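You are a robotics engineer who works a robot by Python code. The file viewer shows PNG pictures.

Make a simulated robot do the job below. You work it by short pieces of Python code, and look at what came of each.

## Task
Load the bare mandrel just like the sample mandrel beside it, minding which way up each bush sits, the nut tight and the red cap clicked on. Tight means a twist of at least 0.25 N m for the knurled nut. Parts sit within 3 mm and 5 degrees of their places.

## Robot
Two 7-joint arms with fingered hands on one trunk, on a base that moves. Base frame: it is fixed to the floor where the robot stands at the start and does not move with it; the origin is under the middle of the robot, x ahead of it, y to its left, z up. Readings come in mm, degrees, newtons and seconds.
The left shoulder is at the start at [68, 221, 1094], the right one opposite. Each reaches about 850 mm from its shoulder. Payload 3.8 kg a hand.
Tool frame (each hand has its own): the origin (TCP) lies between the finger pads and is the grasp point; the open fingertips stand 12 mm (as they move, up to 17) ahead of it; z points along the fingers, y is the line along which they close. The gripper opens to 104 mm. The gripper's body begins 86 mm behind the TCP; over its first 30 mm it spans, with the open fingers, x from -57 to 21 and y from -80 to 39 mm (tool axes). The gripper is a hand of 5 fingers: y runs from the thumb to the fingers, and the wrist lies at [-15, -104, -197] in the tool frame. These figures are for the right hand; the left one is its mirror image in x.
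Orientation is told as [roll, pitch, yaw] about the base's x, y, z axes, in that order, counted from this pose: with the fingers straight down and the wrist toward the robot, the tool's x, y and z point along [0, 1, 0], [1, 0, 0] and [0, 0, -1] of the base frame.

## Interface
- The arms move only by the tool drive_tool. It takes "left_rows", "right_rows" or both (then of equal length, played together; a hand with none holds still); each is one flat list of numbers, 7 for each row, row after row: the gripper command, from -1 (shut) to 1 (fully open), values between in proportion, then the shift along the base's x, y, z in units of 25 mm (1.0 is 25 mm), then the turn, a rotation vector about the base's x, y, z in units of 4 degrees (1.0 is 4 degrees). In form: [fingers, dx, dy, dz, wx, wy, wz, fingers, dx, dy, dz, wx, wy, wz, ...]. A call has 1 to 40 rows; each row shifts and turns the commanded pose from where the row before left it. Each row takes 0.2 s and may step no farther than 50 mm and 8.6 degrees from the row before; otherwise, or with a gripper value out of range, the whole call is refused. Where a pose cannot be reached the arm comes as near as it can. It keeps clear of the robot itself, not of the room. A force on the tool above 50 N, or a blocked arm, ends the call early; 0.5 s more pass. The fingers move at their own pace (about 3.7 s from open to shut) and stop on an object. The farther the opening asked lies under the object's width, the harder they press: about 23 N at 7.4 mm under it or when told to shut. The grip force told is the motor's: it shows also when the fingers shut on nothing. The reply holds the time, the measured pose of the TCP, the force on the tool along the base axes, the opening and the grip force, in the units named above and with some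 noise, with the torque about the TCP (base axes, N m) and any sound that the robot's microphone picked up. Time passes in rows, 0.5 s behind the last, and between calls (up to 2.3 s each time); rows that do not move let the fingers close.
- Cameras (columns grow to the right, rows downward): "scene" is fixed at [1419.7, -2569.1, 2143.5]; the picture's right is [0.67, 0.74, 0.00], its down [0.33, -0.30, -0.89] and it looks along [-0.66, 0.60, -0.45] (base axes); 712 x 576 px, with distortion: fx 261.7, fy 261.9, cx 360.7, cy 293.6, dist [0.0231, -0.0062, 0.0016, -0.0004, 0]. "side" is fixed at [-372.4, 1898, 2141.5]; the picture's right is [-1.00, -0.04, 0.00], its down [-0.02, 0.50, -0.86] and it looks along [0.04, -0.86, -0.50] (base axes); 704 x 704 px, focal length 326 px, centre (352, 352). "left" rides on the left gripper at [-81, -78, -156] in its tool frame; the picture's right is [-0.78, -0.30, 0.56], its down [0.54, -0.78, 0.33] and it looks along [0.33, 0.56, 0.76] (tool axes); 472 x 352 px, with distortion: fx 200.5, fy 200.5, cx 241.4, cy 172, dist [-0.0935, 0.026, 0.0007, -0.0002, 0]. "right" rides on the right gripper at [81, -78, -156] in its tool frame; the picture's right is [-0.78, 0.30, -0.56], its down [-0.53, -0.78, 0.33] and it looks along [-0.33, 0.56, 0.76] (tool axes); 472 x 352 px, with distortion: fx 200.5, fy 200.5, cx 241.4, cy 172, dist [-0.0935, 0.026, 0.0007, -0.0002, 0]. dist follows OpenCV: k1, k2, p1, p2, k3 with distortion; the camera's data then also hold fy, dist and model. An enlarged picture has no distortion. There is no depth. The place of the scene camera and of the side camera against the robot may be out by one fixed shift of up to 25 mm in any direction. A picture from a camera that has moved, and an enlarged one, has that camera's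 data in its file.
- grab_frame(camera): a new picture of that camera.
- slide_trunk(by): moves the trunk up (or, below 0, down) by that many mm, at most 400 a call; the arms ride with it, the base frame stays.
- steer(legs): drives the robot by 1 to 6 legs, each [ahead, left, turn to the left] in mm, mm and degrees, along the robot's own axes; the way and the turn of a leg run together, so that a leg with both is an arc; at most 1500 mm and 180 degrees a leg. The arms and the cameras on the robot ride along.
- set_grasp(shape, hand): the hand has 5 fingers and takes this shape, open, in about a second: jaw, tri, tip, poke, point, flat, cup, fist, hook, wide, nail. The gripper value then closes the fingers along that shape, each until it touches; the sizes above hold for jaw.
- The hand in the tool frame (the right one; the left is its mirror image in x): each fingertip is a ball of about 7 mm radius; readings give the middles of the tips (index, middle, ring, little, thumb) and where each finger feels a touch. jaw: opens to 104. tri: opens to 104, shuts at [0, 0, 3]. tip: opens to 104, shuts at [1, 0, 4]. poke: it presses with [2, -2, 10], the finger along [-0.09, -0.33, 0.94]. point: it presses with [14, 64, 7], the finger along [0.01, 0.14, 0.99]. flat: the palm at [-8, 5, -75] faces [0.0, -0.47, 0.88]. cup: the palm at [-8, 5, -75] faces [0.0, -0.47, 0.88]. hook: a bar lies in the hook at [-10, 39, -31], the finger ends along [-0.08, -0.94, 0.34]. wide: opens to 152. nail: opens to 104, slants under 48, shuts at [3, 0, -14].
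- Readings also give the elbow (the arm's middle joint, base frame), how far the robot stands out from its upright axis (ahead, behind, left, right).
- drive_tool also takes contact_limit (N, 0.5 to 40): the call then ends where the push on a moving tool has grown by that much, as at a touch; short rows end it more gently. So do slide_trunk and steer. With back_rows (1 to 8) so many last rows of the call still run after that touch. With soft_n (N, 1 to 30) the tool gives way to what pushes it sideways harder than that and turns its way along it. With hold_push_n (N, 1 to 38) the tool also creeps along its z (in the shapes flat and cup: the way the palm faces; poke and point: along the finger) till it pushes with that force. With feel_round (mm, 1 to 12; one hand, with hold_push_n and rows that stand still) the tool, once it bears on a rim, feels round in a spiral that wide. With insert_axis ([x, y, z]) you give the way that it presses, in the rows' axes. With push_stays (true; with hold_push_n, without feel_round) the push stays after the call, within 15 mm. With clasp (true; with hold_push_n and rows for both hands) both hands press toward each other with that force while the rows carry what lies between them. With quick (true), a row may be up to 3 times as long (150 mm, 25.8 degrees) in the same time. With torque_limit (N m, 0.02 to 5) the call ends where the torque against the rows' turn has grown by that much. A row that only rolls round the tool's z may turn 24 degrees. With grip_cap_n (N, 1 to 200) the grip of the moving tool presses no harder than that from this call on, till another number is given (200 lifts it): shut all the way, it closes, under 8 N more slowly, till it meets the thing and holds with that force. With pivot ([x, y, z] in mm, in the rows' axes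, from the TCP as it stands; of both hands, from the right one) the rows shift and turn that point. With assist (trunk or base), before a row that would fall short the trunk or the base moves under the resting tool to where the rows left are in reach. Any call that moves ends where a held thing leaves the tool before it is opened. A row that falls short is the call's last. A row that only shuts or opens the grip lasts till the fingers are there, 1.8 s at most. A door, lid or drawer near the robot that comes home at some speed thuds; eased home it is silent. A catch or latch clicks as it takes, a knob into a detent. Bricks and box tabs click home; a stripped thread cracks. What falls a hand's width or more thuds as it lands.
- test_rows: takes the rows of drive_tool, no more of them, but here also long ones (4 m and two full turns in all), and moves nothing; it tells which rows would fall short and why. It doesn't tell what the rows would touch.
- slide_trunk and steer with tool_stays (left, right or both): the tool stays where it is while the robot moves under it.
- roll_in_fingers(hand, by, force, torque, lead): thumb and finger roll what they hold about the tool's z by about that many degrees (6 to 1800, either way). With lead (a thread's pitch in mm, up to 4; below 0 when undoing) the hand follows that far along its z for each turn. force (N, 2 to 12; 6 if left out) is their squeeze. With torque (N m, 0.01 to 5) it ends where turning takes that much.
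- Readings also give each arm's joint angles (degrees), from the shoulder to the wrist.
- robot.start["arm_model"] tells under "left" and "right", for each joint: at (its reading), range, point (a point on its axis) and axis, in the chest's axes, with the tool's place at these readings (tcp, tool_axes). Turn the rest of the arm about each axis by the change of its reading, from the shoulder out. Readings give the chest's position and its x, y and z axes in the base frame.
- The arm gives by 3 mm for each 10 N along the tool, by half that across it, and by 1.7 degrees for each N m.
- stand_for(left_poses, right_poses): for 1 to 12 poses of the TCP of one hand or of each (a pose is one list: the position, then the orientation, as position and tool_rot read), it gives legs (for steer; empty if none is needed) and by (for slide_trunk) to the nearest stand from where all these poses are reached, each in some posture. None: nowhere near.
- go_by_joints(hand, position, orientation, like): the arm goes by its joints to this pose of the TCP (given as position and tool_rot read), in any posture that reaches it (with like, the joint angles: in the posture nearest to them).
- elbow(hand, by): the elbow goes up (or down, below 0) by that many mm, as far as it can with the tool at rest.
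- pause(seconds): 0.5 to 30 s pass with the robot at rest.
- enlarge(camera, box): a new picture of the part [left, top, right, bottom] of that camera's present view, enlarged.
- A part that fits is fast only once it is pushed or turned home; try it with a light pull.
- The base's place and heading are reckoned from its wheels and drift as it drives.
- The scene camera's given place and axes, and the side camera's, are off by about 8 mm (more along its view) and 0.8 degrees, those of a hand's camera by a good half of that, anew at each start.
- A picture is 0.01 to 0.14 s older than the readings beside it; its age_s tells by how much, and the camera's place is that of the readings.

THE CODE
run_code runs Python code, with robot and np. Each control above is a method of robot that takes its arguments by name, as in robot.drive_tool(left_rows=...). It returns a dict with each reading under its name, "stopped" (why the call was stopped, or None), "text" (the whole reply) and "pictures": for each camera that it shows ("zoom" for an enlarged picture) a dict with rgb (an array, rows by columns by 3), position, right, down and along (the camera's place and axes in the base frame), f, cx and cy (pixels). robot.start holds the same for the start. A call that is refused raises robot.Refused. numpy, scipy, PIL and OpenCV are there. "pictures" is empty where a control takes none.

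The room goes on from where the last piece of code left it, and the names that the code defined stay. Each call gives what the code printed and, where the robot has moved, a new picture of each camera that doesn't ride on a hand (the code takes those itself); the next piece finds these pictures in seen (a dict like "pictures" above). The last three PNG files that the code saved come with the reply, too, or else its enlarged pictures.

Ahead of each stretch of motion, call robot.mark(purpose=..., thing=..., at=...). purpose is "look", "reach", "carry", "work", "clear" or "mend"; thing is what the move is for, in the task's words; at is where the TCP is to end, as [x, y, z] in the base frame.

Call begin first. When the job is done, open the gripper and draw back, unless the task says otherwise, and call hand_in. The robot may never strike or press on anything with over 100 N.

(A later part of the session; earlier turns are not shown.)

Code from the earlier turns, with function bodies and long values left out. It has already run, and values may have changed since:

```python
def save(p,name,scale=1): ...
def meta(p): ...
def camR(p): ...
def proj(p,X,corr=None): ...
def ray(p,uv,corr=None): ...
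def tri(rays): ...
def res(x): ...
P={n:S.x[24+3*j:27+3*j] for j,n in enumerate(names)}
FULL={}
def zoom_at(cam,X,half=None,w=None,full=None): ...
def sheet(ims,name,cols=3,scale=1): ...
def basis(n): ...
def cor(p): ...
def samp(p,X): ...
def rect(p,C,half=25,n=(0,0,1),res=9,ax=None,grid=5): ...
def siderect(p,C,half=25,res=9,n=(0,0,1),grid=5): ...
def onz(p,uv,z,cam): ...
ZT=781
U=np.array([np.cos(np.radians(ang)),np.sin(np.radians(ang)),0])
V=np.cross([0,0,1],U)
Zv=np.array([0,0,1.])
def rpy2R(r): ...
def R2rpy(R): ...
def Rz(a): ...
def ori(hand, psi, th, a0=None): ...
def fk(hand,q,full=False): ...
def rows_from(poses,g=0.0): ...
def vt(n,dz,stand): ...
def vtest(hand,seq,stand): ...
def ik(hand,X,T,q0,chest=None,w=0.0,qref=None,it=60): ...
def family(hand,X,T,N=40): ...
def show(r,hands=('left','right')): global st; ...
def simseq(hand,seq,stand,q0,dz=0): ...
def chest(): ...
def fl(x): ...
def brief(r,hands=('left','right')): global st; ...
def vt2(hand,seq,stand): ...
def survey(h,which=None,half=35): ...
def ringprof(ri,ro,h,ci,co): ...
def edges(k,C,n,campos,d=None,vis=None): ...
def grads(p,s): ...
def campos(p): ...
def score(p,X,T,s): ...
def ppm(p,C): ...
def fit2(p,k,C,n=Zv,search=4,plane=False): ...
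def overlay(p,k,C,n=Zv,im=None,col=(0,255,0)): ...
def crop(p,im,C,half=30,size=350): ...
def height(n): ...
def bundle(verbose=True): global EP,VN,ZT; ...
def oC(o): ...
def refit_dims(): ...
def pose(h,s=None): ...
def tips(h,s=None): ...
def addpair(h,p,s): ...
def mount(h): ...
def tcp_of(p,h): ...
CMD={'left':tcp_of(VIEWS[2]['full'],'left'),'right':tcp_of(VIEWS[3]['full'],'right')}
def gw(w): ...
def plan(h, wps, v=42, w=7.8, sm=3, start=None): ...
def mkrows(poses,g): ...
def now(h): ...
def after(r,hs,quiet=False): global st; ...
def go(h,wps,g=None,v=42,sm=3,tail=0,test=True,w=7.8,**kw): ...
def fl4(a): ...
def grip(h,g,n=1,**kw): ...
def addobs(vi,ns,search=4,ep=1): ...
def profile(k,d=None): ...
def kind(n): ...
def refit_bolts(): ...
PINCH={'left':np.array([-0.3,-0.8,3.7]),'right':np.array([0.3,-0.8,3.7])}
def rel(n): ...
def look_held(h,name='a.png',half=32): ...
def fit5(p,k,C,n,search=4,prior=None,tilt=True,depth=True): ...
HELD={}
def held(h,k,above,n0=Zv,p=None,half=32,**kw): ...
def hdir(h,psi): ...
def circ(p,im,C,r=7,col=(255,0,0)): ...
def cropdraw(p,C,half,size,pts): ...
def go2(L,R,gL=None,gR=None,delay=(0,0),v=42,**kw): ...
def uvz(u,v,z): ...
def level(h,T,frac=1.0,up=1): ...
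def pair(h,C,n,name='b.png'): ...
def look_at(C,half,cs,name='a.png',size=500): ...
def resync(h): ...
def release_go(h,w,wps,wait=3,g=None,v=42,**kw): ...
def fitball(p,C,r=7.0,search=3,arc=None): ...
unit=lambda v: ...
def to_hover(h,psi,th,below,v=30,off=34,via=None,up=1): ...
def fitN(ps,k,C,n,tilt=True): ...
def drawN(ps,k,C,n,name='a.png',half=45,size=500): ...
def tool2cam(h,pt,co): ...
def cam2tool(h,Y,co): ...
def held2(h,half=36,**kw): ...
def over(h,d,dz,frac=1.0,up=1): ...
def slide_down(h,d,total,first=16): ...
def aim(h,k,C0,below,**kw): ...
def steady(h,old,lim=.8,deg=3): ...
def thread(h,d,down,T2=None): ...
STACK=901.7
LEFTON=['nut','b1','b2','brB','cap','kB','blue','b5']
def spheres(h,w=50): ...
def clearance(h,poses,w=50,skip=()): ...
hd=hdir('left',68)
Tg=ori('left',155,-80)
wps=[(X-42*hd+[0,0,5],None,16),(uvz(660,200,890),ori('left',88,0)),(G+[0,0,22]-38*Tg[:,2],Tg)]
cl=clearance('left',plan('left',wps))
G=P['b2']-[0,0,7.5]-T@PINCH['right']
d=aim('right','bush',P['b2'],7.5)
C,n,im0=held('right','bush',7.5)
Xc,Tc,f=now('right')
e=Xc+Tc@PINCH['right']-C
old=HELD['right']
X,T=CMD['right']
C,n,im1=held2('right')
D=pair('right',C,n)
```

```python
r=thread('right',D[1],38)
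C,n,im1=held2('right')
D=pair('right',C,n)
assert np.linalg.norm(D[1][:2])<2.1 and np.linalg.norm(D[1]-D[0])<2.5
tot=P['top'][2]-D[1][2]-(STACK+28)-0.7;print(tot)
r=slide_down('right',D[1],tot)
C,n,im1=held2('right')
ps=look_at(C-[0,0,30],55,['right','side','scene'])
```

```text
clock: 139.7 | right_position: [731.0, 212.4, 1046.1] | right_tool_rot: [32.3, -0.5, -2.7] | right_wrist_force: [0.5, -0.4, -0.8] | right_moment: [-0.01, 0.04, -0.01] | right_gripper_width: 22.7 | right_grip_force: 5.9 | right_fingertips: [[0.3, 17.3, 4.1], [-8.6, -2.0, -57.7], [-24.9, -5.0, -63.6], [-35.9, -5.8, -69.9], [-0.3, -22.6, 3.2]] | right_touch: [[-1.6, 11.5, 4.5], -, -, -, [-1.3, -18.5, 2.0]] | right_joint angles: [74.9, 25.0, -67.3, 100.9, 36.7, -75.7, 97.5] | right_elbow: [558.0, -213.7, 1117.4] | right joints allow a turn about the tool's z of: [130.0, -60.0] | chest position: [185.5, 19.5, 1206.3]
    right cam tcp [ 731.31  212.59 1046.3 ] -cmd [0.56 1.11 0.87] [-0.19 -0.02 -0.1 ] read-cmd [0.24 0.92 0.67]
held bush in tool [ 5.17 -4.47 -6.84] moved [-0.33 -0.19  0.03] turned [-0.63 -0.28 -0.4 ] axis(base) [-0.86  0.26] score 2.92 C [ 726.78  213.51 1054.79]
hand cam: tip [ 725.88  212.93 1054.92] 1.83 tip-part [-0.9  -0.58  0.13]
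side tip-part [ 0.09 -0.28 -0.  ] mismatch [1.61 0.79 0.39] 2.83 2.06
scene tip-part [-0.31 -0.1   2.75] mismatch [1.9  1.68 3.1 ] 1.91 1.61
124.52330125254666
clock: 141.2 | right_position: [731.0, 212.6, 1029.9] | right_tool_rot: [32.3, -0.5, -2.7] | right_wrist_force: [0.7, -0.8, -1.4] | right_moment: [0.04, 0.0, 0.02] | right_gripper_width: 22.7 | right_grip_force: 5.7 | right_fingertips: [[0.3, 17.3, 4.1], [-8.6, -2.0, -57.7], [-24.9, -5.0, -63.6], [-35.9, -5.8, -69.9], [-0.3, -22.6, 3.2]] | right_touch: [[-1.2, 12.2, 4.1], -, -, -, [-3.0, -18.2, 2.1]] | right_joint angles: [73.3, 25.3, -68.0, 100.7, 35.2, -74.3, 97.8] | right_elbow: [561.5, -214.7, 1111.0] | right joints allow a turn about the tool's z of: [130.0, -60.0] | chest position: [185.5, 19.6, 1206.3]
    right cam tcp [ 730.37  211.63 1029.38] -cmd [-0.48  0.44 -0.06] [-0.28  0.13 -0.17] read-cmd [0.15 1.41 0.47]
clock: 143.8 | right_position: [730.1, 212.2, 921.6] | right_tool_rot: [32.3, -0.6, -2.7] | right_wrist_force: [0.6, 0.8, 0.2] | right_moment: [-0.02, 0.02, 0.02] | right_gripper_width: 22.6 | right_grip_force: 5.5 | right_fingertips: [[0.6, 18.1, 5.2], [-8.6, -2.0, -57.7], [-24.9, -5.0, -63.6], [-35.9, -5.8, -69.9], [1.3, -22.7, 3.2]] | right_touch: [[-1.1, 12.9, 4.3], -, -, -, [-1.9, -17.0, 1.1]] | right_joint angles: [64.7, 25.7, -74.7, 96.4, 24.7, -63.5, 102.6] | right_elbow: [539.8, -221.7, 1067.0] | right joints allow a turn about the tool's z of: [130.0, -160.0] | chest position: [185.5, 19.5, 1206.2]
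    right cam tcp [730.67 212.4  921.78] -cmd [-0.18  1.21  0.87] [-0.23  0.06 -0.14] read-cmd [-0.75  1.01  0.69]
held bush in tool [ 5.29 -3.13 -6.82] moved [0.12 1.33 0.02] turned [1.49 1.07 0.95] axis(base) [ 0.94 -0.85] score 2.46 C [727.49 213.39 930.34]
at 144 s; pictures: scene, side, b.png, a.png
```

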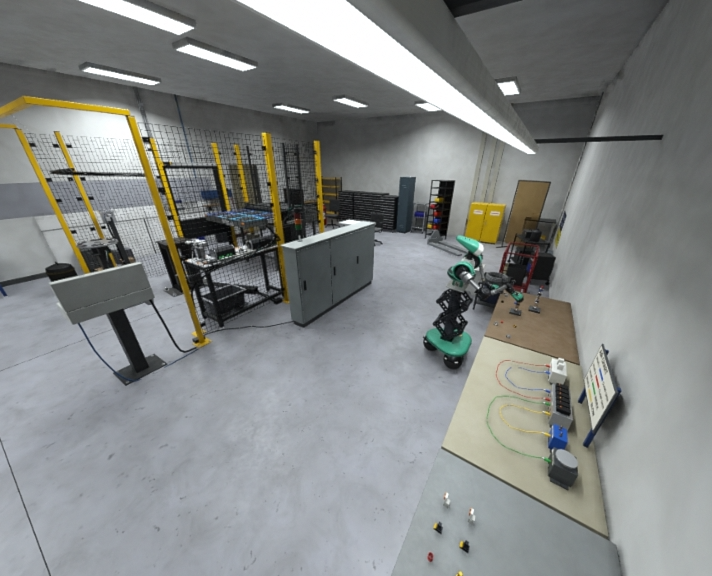

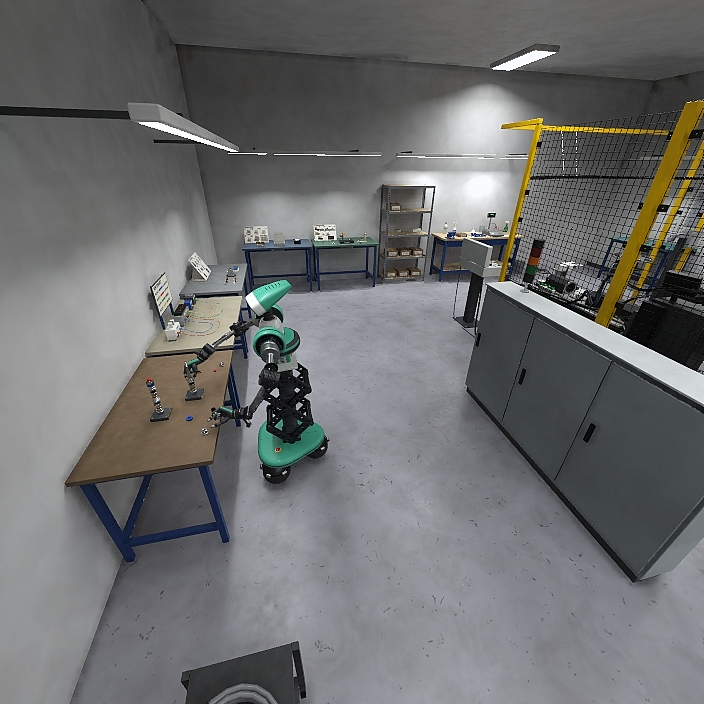

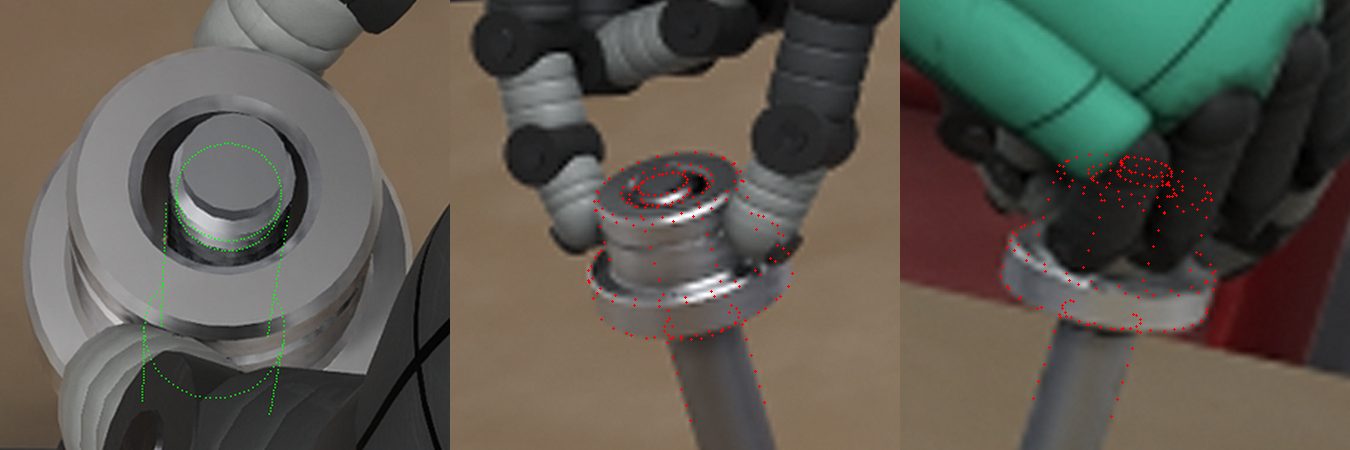

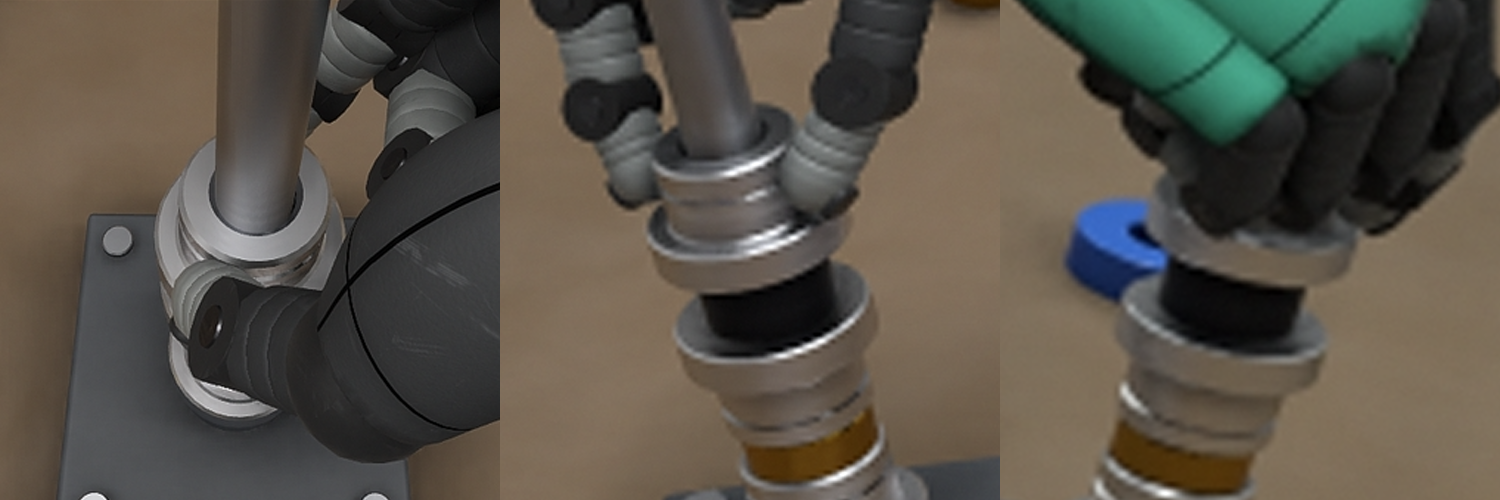

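```python
STACK=929.8
X,T=CMD['right'];hd=hdir('right',72)
T2=ori('right',62,30);G=P['brB']-[0,0,0.7]-T2@PINCH['right']
wps=[(X-35*hd+[0,0,5],None,16),(X-80*hd,None),(G+[0,0,45]+10*V,T2),(G+[0,0,22],None,20)]
print(clearance('right',plan('right',wps+[(G,None)]),skip=['brB']))
robot.mark(purpose='clear',thing='third bush',at=fl(G+[0,0,22]))
r=release_go('right',52,wps,wait=4,g=gw(42))
d=aim('right','brass',P['brB'],0.7)
```

```text
{'table': (-2, 0), 'top': (12, 1), 'cap': (39, 3)}
clock: 148.6 | right_position: [824.0, -66.7, 814.8] | right_tool_rot: [29.8, -0.2, -12.7] | right_wrist_force: [-0.8, -0.4, -0.1] | right_moment: [0.0, -0.01, 0.03] | right_gripper_width: 43.3 | right_grip_force: 0.0 | right_fingertips: [[0.6, 28.2, 3.6], [-9.4, -4.0, -46.9], [-24.7, -6.9, -54.6], [-35.3, -8.4, -61.9], [-0.2, -29.2, 2.9]] | right_joint angles: [53.3, 57.1, -72.9, 92.1, 30.1, -35.9, 95.8] | right_elbow: [477.8, -369.6, 1085.9] | right joints allow a turn about the tool's z of: [130.0, -110.0] | chest position: [185.3, 19.4, 1206.2]
    right cam tcp [824.05 -68.19 815.09] -cmd [-0.04  0.01 -0.17] [-0.25 -0.33  0.01] read-cmd [-0.09  1.5  -0.46]
part [824.13 -65.76 793.24] vs map [ 0.89 -0.57  0.05] score 3.69 move [  0.93  -0.58 -22.16]
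at 149 s; pictures: scene, side, b.png
```

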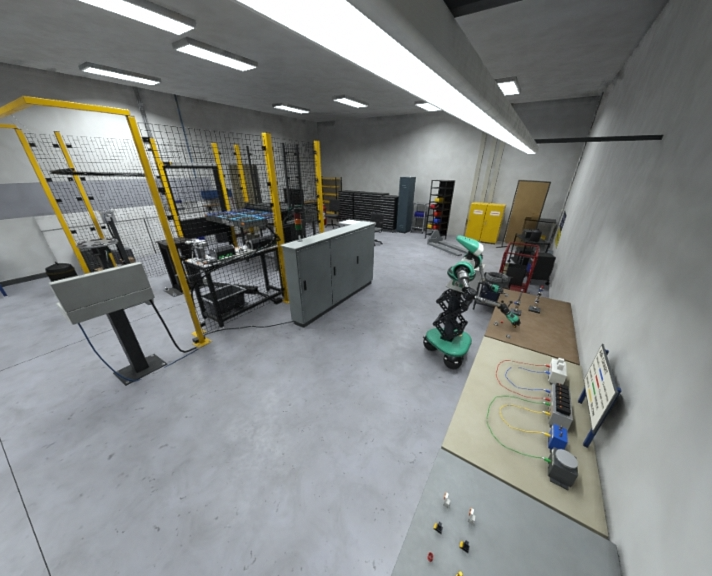

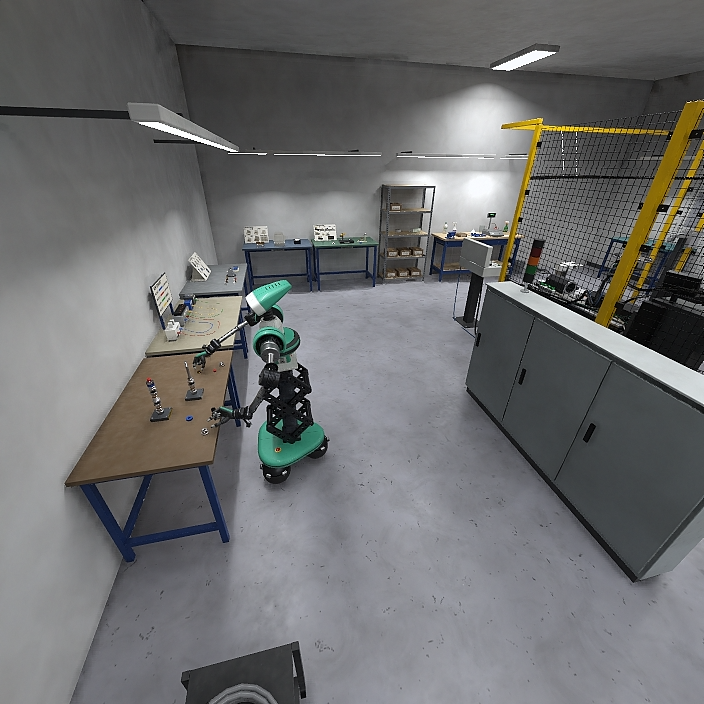

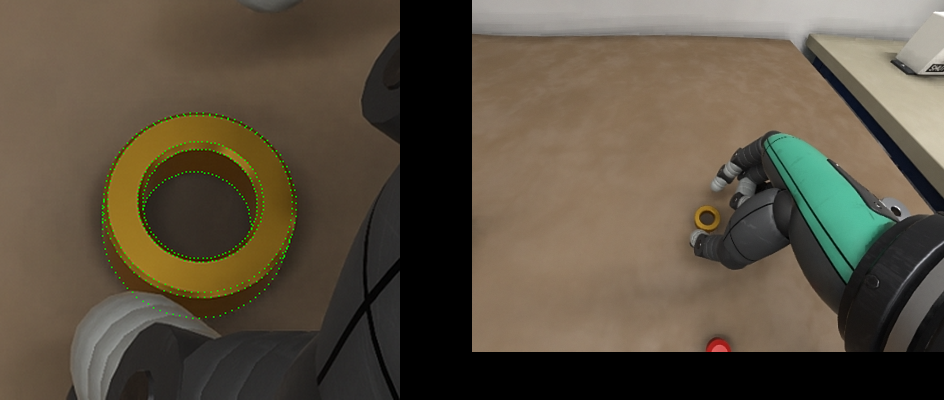

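```python
def pick_thin(h,k,d,psi,name,cap=4.5,seat=10):
    X,T=CMD[h]
    robot.mark(purpose='reach',thing=name,at=fl(X+d))
    r=go(h,[(X+d+[0,0,5],T,5),(X+d-[0,0,3],T,1.5)],sm=1.5,contact_limit=1.8)
    C,n,im0=held(h,k,1,tilt=False);Xc,Tc,f=now(h);e=Xc+Tc@PINCH[h]-C;print('pinch-part',e,e@hdir(h,psi))
    assert -4<e[2]<0.6
    resync(h);X,T=CMD[h]
    r=go(h,[(X+[0,0,-.9]-(e@hdir(h,psi))*hdir(h,psi)*(abs(e@hdir(h,psi))>1),None)],g=-1,v=1.5,sm=.5,tail=5,grip_cap_n=cap)
    C,n,im0=held(h,k,1)
    robot.mark(purpose='carry',thing=name,at=fl(np.r_[P['top'][:2],STACK+seat]))
    X,T=CMD[h];r=go(h,[(X+[0,0,7],None)],v=4,sm=1.5)
    C,n,im1=held2(h,half=32);sheet([im0,im1],'b.png',cols=2)
    look_at(C,40,[h,'side','scene'])
LEFTON.remove('brB')
pick_thin('right','brass',d,62,'brass spacer')
```

```text
clock: 151.2 | right_position: [824.4, -68.0, 792.2] | right_tool_rot: [29.8, -0.2, -12.7] | right_wrist_force: [-0.7, -0.3, 3.3] | right_moment: [0.02, 0.09, 0.0] | right_gripper_width: 41.3 | right_grip_force: 0.1 | right_fingertips: [[0.6, 28.2, 3.6], [-9.4, -4.0, -46.9], [-24.7, -6.9, -54.6], [-35.3, -8.4, -61.9], [0.8, -29.2, 3.0]] | right_touch: [-, -, -, -, [-4.8, -30.9, 12.2]] | right_joint angles: [51.3, 55.2, -72.7, 88.7, 27.9, -33.6, 96.5] | right_elbow: [473.8, -364.5, 1077.4] | right joints allow a turn about the tool's z of: [120.0, -100.0] | chest position: [185.0, 19.3, 1206.2] | stopped in row 10 (right hand): the force on the tool changed by as much as was asked; the commanded pose now lies on the row's line, as far along as the tool got
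STOPPED stopped in row 10 (right hand): the force on the tool changed by as much as was asked; the commanded pose now lies on the row's line, as far along as the tool got
    right cam tcp [824.68 -69.43 793.27] -cmd [-0.35 -0.64  3.17] [-0.26 -0.24 -0.08] read-cmd [-0.63  0.79  2.1 ]
held brass top centre in tool [ 2.85 -1.65  1.68] axis(base) deg [0. 0.] score 4.04 C [823.8  -65.84 793.22]
pinch-part [ 0.02 -0.57 -0.34] -0.551339423736631
clock: 153.9 | right_position: [824.3, -68.7, 791.4] | right_tool_rot: [29.8, -0.2, -12.7] | right_wrist_force: [-0.6, 0.7, 1.8] | right_mean force: [-0.42, 0.24, 2.17] | right_moment: [0.01, 0.03, -0.02] | right_gripper_width: 22.9 | right_grip_force: 2.8 | right_fingertips: [[-1.6, 18.1, 3.6], [-8.3, -2.5, -54.8], [-24.7, -4.6, -61.8], [-36.9, -7.0, -68.1], [1.0, -18.9, 3.2]] | right_touch: [[-0.5, 14.6, 4.9], -, -, -, [-1.2, -16.7, 5.4]] | right_joint angles: [51.2, 55.2, -72.6, 88.7, 27.7, -33.6, 96.6] | right_elbow: [473.8, -364.5, 1077.4] | right joints allow a turn about the tool's z of: [120.0, -100.0] | chest position: [185.0, 19.5, 1206.2]
    right cam tcp [823.53 -69.41 792.99] -cmd [-1.01 -0.7   1.15] [-0.02 -0.13 -0.07] read-cmd [-0.24  0.01 -0.44]
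held brass top centre in tool [ 2.85 -1.57  0.87] axis(base) deg [ 0.61 -0.01] score 3.57 C [822.64 -66.23 793.64]
clock: 154.9 | right_position: [825.7, -68.2, 797.6] | right_tool_rot: [29.8, -0.2, -12.7] | right_wrist_force: [1.0, -0.3, -0.3] | right_moment: [0.01, 0.04, 0.02] | right_gripper_width: 22.5 | right_grip_force: 3.0 | right_fingertips: [[-1.6, 18.1, 3.6], [-7.3, -3.2, -54.3], [-24.6, -5.6, -61.3], [-36.1, -7.2, -67.4], [-0.3, -19.2, 3.3]] | right_touch: [[0.2, 13.0, 3.1], -, -, -, [-0.4, -12.8, 2.7]] | right_joint angles: [51.5, 55.6, -72.4, 89.5, 28.2, -34.3, 96.3] | right_elbow: [476.6, -362.9, 1080.5] | right joints allow a turn about the tool's z of: [120.0, -110.0] | chest position: [185.3, 19.4, 1206.2]
    right cam tcp [825.   -70.22 798.62] -cmd [ 0.46 -1.51 -0.22] [-0.03 -0.15 -0.05] read-cmd [ 1.16  0.51 -1.24]
held brass in tool [ 2.23 -1.25  1.23] moved [-0.62  0.32  0.36] turned [-1.56 -0.56 -0.91] axis(base) [-1.05  0.95] score 3.76 C [824.35 -67.46 798.65]
at 155 s; pictures: scene, side, b.png, a.png
```

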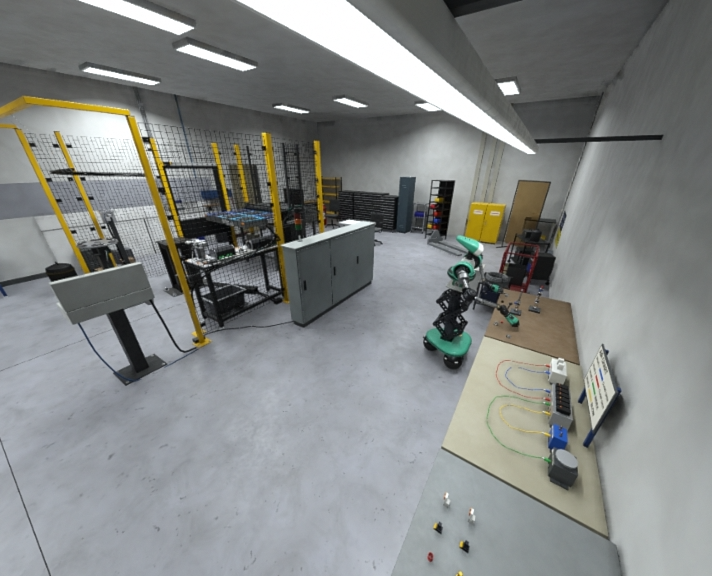

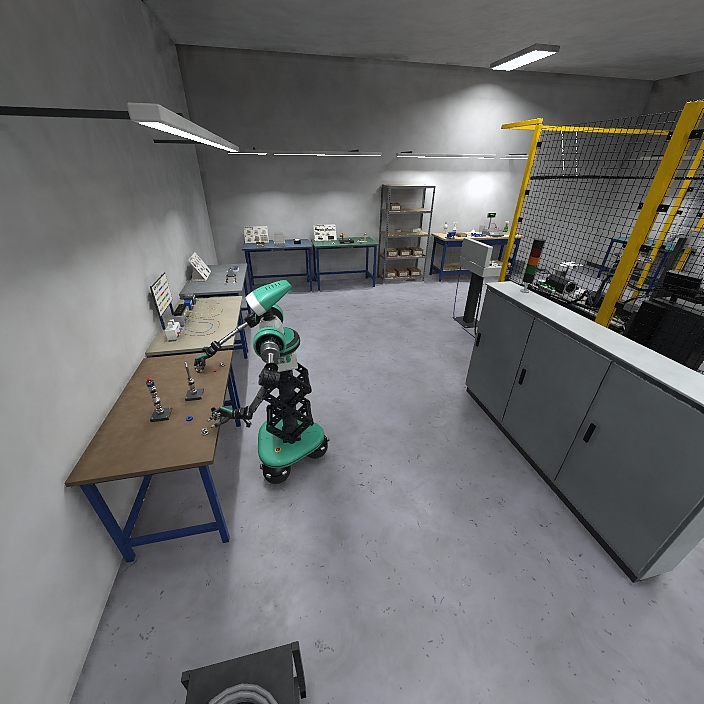

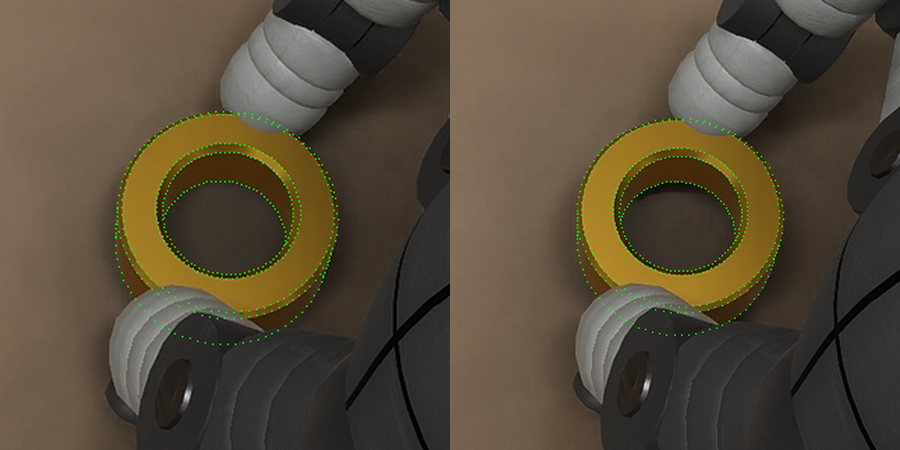

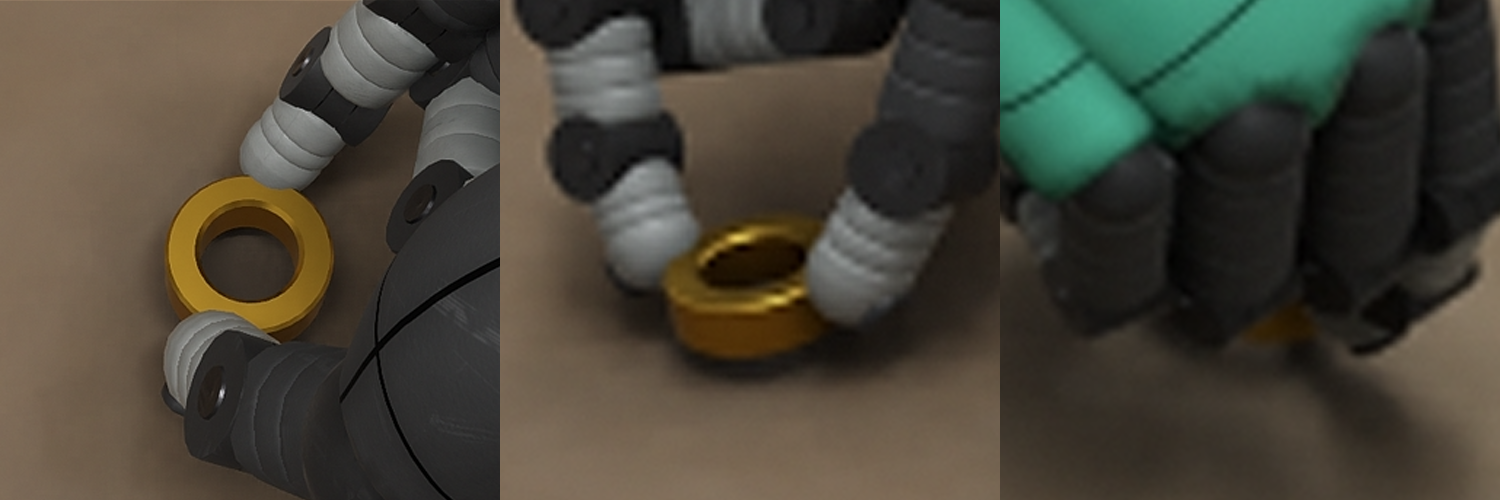

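```python
old=HELD['right'];C,n,im1=held2('right',half=32);steady('right',old,.3,1.5)
X,T=CMD['right']
r=to_hover('right',72,30,10,v=30,via=[(X+10*V+[0,0,20],None,18)])
C,n,im1=held2('right',half=32)
def pair(h,C,n,name='b.png'):
    k=HELD[h][0];ims=[];X,T,f=now(h);ph=zoom_at(h,P['top']-[0,0,8],half=25,full=f)
    Ct,s=fit2(ph,'top',P['top'],plane=True,search=5);ims.append(crop(ph,overlay(ph,'top',Ct),Ct-[0,0,8],22,450))
    print('hand cam: tip',Ct,round(s,2),'tip-part',Ct-C);cp=campos(ph);out=[Ct-C]
    for c in ('side','scene'):
        p=zoom_at(c,(C+Ct)/2,half=50,full=FULL[c]);A,s1=fit2(p,k,C,n);B=P['top'];cq=campos(p)
        A3=tri([(cp,unit(C-cp)),(cq,unit(A-cq))]);B3=tri([(cp,unit(Ct-cp)),(cq,unit(B-cq))]);out.append(B3-A3)
        print(c,'tip-part',B3-A3,'mismatch',(B-Ct)-(A-C),round(s1,2),'tipfit',fit2(p,'top',B,search=0)[0]-B)
        ims.append(cropdraw(p,(C+Ct)/2-[0,0,8],50,450,np.r_[proj(p,edges(k,A,n,cq)[0],cor(p)),proj(p,edges('top',B,Zv,cq)[0],cor(p))][::4]))
    sheet(ims,name);return out
D=pair('right',C,n)
```

```text
held brass in tool [ 2.23 -1.24  1.26] moved [-0.01  0.01  0.02] turned [-0.09 -0.03 -0.05] axis(base) [-1.14  1.  ] score 3.77 C [824.36 -67.46 798.63]
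clock: 158.5 | right_position: [726.8, 176.7, 1073.4] | right_tool_rot: [30.4, 1.2, -2.6] | right_wrist_force: [-1.2, 0.6, -0.5] | right_moment: [0.0, 0.04, 0.02] | right_gripper_width: 22.5 | right_grip_force: 2.4 | right_fingertips: [[0.2, 19.2, 4.2], [-7.3, -3.2, -54.3], [-24.6, -5.6, -61.3], [-36.1, -7.2, -67.4], [-0.3, -19.2, 3.3]] | right_touch: [[-0.5, 12.9, 3.6], -, -, -, [-0.8, -12.3, 2.8]] | right_joint angles: [79.2, 30.8, -66.3, 105.0, 45.0, -79.0, 95.6] | right_elbow: [564.3, -240.5, 1140.7] | right joints allow a turn about the tool's z of: [110.0, -220.0] | chest position: [185.5, 19.5, 1205.8]
    right cam tcp [ 726.89  174.93 1073.32] -cmd [ 0.42 -1.22 -0.53] [-0.22  0.23 -0.07] read-cmd [ 0.33  0.55 -0.45]
held brass in tool [ 2.52 -1.    1.2 ] moved [ 0.29  0.24 -0.06] turned [0.63 0.21 0.37] axis(base) [ 0.94 -0.03] score 3.93 C [ 726.03  177.75 1073.58]
hand cam: tip [ 727.15  212.56 1054.92] 4.13 tip-part [  1.12  34.81 -18.66]
side tip-part [  1.05  34.8  -18.62] mismatch [-0.2   0.11  0.1 ] 3.3 tipfit [-0.02 -0.04  0.05]
scene tip-part [  2.33  35.19 -19.13] mismatch [ 2.09  0.69 -0.08] 1.02 tipfit [ 0.35 -0.06 -0.36]
at 159 s; pictures: scene, side, b.png
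```

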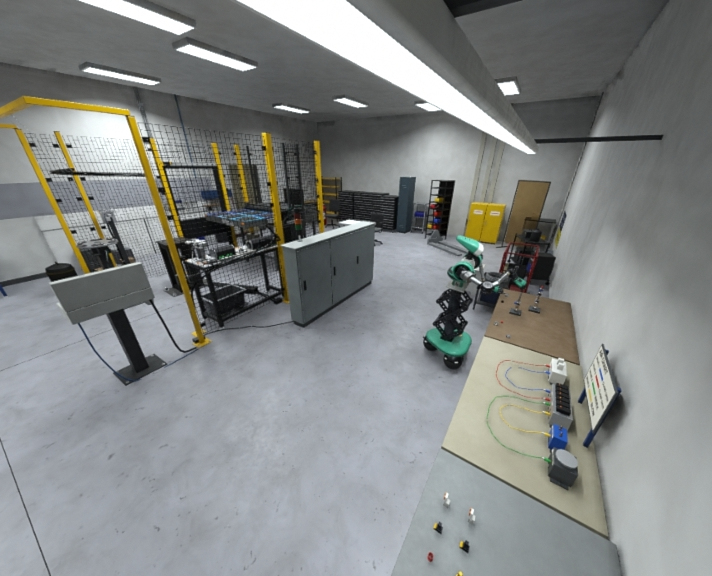

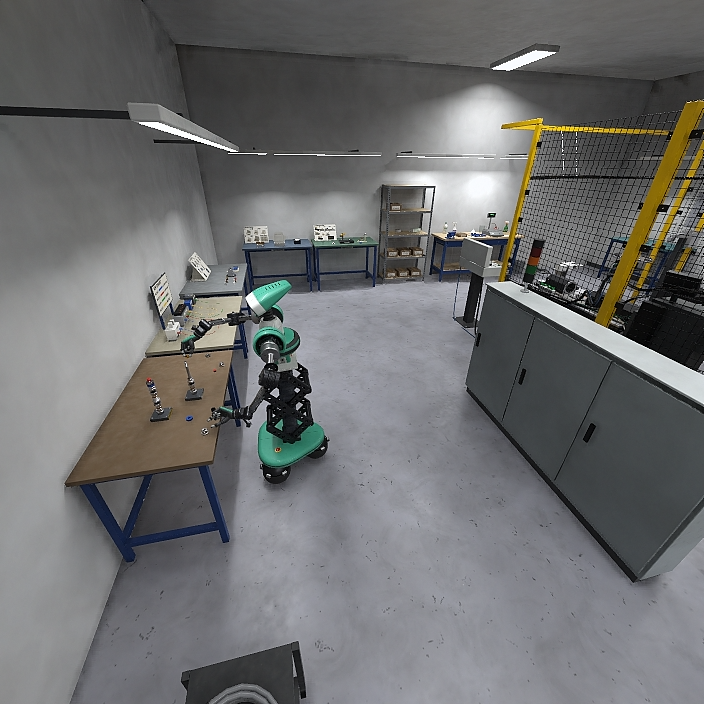

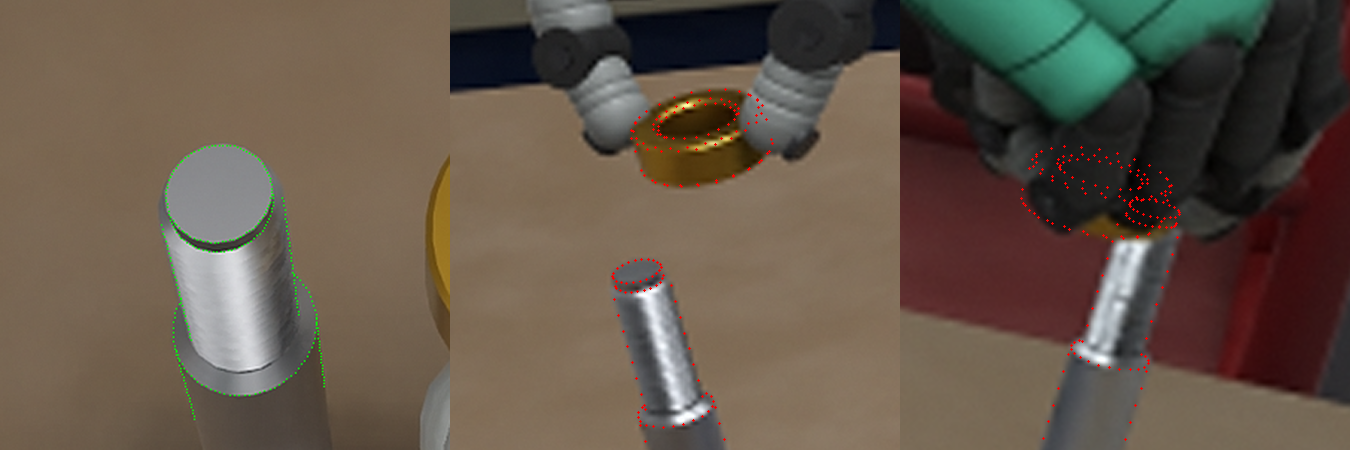

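```python
r=thread('right',D[1],36)
C,n,im1=held2('right',half=32)
D=pair('right',C,n)
assert np.linalg.norm(D[1][:2])<2.1 and np.linalg.norm(D[1]-D[0])<2.5
tot=P['top'][2]-D[1][2]-(STACK+10)-1;print(tot)
r=slide_down('right',D[1],tot,first=18)
C,n,im1=held2('right',half=32)
ps=look_at(C-[0,0,30],55,['right','side','scene'])
```

```text
clock: 161.5 | right_position: [727.4, 210.8, 1036.7] | right_tool_rot: [30.4, 1.2, -2.6] | right_wrist_force: [0.3, -1.0, -0.6] | right_moment: [0.02, 0.0, 0.0] | right_gripper_width: 22.5 | right_grip_force: 3.3 | right_fingertips: [[0.2, 19.2, 4.2], [-7.3, -3.2, -54.3], [-24.6, -5.6, -61.3], [-36.1, -7.2, -67.4], [1.3, -19.0, 2.8]] | right_touch: [[0.5, 12.5, 4.2], -, -, -, [1.0, -12.9, 3.2]] | right_joint angles: [77.2, 25.3, -70.1, 100.0, 39.9, -75.9, 98.0] | right_elbow: [562.9, -215.5, 1127.9] | right joints allow a turn about the tool's z of: [120.0, -60.0] | chest position: [186.1, 20.4, 1205.7]
    right cam tcp [ 726.21  210.44 1038.11] -cmd [-1.31 -0.52  0.26] [-0.11  0.09 -0.02] read-cmd [-0.12 -0.16 -1.15]
held brass in tool [ 2.75 -1.07  1.06] moved [ 0.23 -0.08 -0.14] turned [-0.01 -0.05 -0.01] axis(base) [ 0.79 -0.09] score 3.26 C [ 725.28  213.39 1038.61]
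hand cam: tip [ 726.77  213.29 1054.92] 3.44 tip-part [ 1.49 -0.1  16.31]
side tip-part [ 1.2  -0.14 16.89] mismatch [ 0.11 -0.7   0.15] 2.51 tipfit [0.07 0.01 0.06]
scene tip-part [ 2.76  0.42 16.8 ] mismatch [2.65 0.53 1.24] 1.06 tipfit [0.05 0.07 0.15]
97.23102148935459
clock: 163.1 | right_position: [728.5, 210.7, 1020.8] | right_tool_rot: [30.4, 1.2, -2.6] | right_wrist_force: [0.4, -0.9, -0.9] | right_moment: [0.01, -0.01, 0.03] | right_gripper_width: 22.5 | right_grip_force: 2.8 | right_fingertips: [[0.2, 19.2, 4.2], [-7.3, -3.2, -54.3], [-24.6, -5.6, -61.3], [-36.1, -7.2, -67.4], [1.3, -19.0, 2.8]] | right_touch: [[0.5, 12.8, 3.3], -, -, -, [0.3, -13.5, 3.0]] | right_joint angles: [75.5, 25.3, -70.9, 99.5, 38.2, -74.3, 98.4] | right_elbow: [560.7, -213.4, 1122.2] | right joints allow a turn about the tool's z of: [120.0, -60.0] | chest position: [186.1, 20.3, 1205.7]
    right cam tcp [ 728.15  209.4  1021.25] -cmd [-0.56 -1.42  1.39] [-0.1   0.14 -0.07] read-cmd [-0.22 -0.11  0.95]
clock: 165.2 | right_position: [729.1, 211.9, 939.9] | right_tool_rot: [30.4, 1.2, -2.6] | right_wrist_force: [0.7, -0.1, 0.4] | right_moment: [0.0, 0.01, 0.02] | right_gripper_width: 22.5 | right_grip_force: 2.9 | right_fingertips: [[0.2, 19.2, 4.2], [-7.3, -3.2, -54.3], [-24.6, -5.6, -61.3], [-36.1, -7.2, -67.4], [1.3, -19.0, 2.8]] | right_touch: [[0.2, 13.4, 4.1], -, -, -, [0.2, -12.3, 3.4]] | right_joint angles: [69.1, 25.5, -75.6, 96.8, 30.6, -66.8, 101.4] | right_elbow: [549.2, -216.9, 1087.1] | right joints allow a turn about the tool's z of: [120.0, -60.0] | chest position: [185.6, 19.0, 1204.2]
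    right cam tcp [728.42 210.78 941.94] -cmd [-0.3  -0.04  1.31] [-0.09  0.15  0.04] read-cmd [ 0.38  1.09 -0.72]
held brass in tool [ 2.93 -1.38  0.15] moved [ 0.18 -0.3  -0.91] turned [-0.45 -3.38 -0.25] axis(base) [0.5  3.29] score 2.89 C [727.19 213.44 943.31]
at 165 s; pictures: scene, side, b.png, a.png
```

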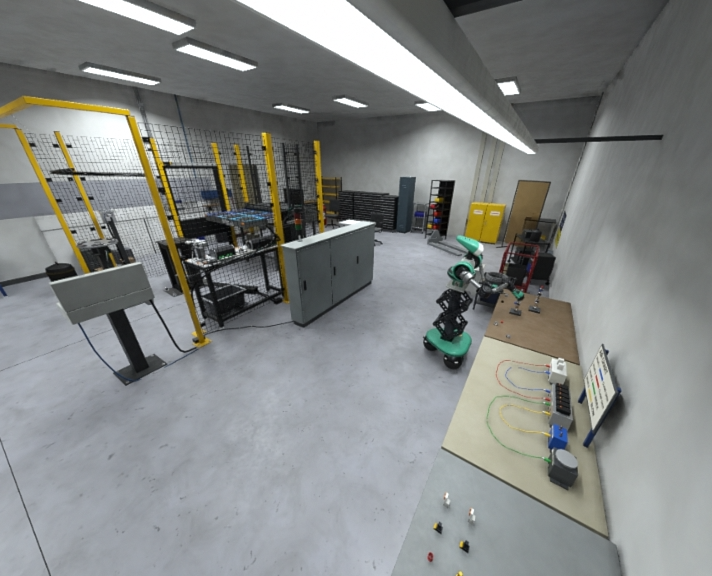

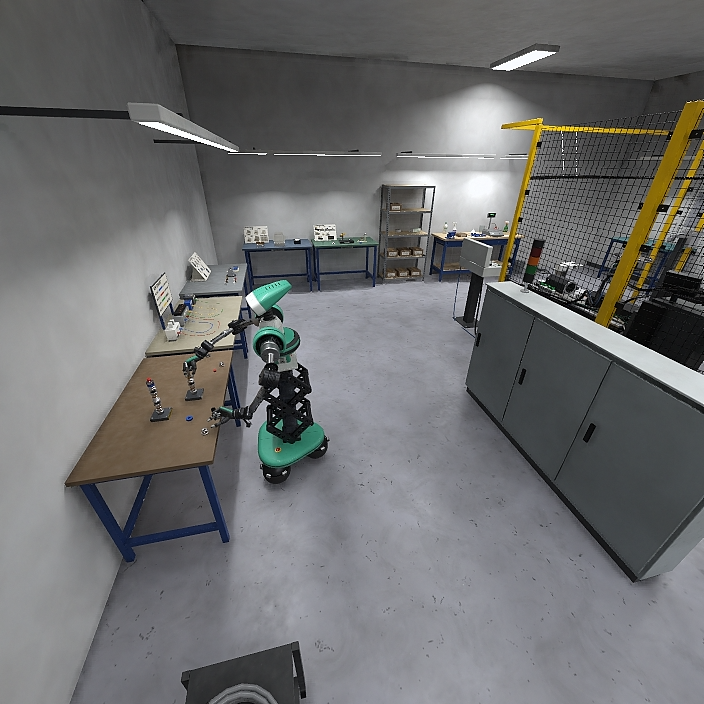

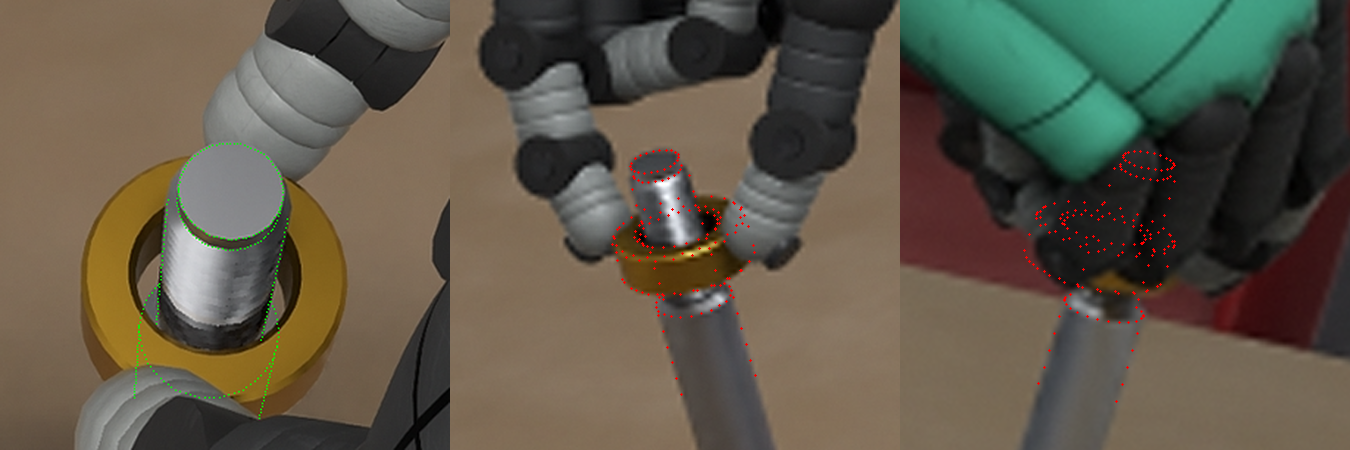

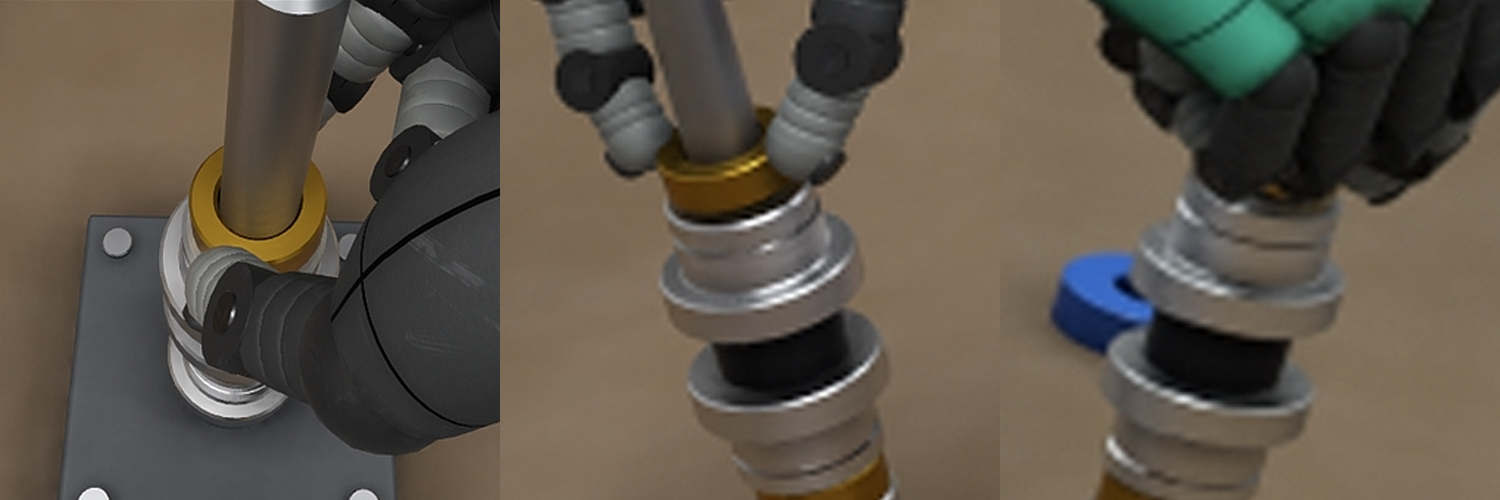

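```python
STACK=939.8
X,T=CMD['right'];hd=hdir('right',72)
T2=ori('right',60,33);G=P['b1']-[0,0,7.5]-T2@PINCH['right']
wps=[(X-35*hd+[0,0,3],None,16),(X-80*hd,None),(G+[0,0,55]+10*V,T2),(G+[0,0,28],None,20)]
print(clearance('right',plan('right',wps+[(G,None)]),skip=['b1']))
robot.mark(purpose='clear',thing='brass spacer',at=fl(G+[0,0,28]))
r=release_go('right',51,wps,wait=4)
resync('left')
Xc,Tc,f=now('left');ps=[zoom_at('left',P['b5']-[0,0,12],half=34),zoom_at('side',P['b5'],half=40,full=FULL['side']),zoom_at('scene',P['b5'],half=40,full=FULL['scene'])]
C,n,s=fit5(ps[0],'bush',P['b5'],Zv,tilt=False,search=6);print(C,C-P['b5'],s,fit2(ps[0],'bush',P['b5'],search=6))
drawN(ps,'bush',C,n,half=60);save(f,'b.png',1.5)
```

```text
{'table': (9, 0), 'top': (12, 10)}
clock: 170.9 | right_position: [691.3, -166.3, 832.9] | right_tool_rot: [32.9, 0.2, -14.8] | right_wrist_force: [-0.2, 0.1, 0.6] | right_moment: [0.03, -0.03, -0.01] | right_gripper_width: 50.0 | right_grip_force: 0.1 | right_fingertips: [[0.7, 31.2, 4.2], [-8.3, -4.5, -46.8], [-24.1, -7.3, -57.0], [-36.0, -7.7, -62.1], [-0.2, -32.8, 2.7]] | right_joint angles: [39.7, 88.5, -74.5, 120.9, 6.0, -27.6, 127.3] | right_elbow: [378.7, -461.3, 1174.9] | right joints allow a turn about the tool's z of: [120.0, -10.0] | chest position: [185.6, 18.9, 1204.3]
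    right cam tcp [ 692.39 -167.75  832.23] -cmd [ 0.23 -1.54 -0.21] [-0.04  0.3   0.01] read-cmd [-0.86 -0.09  0.46]
[510.19 550.78 809.42] [-0.68  0.74 -1.93] 3.3594686913652776 (array([510.76, 551.04, 809.45]), np.float64(3.5790621803771443))
at 171 s; pictures: scene, side, a.png, b.png
```

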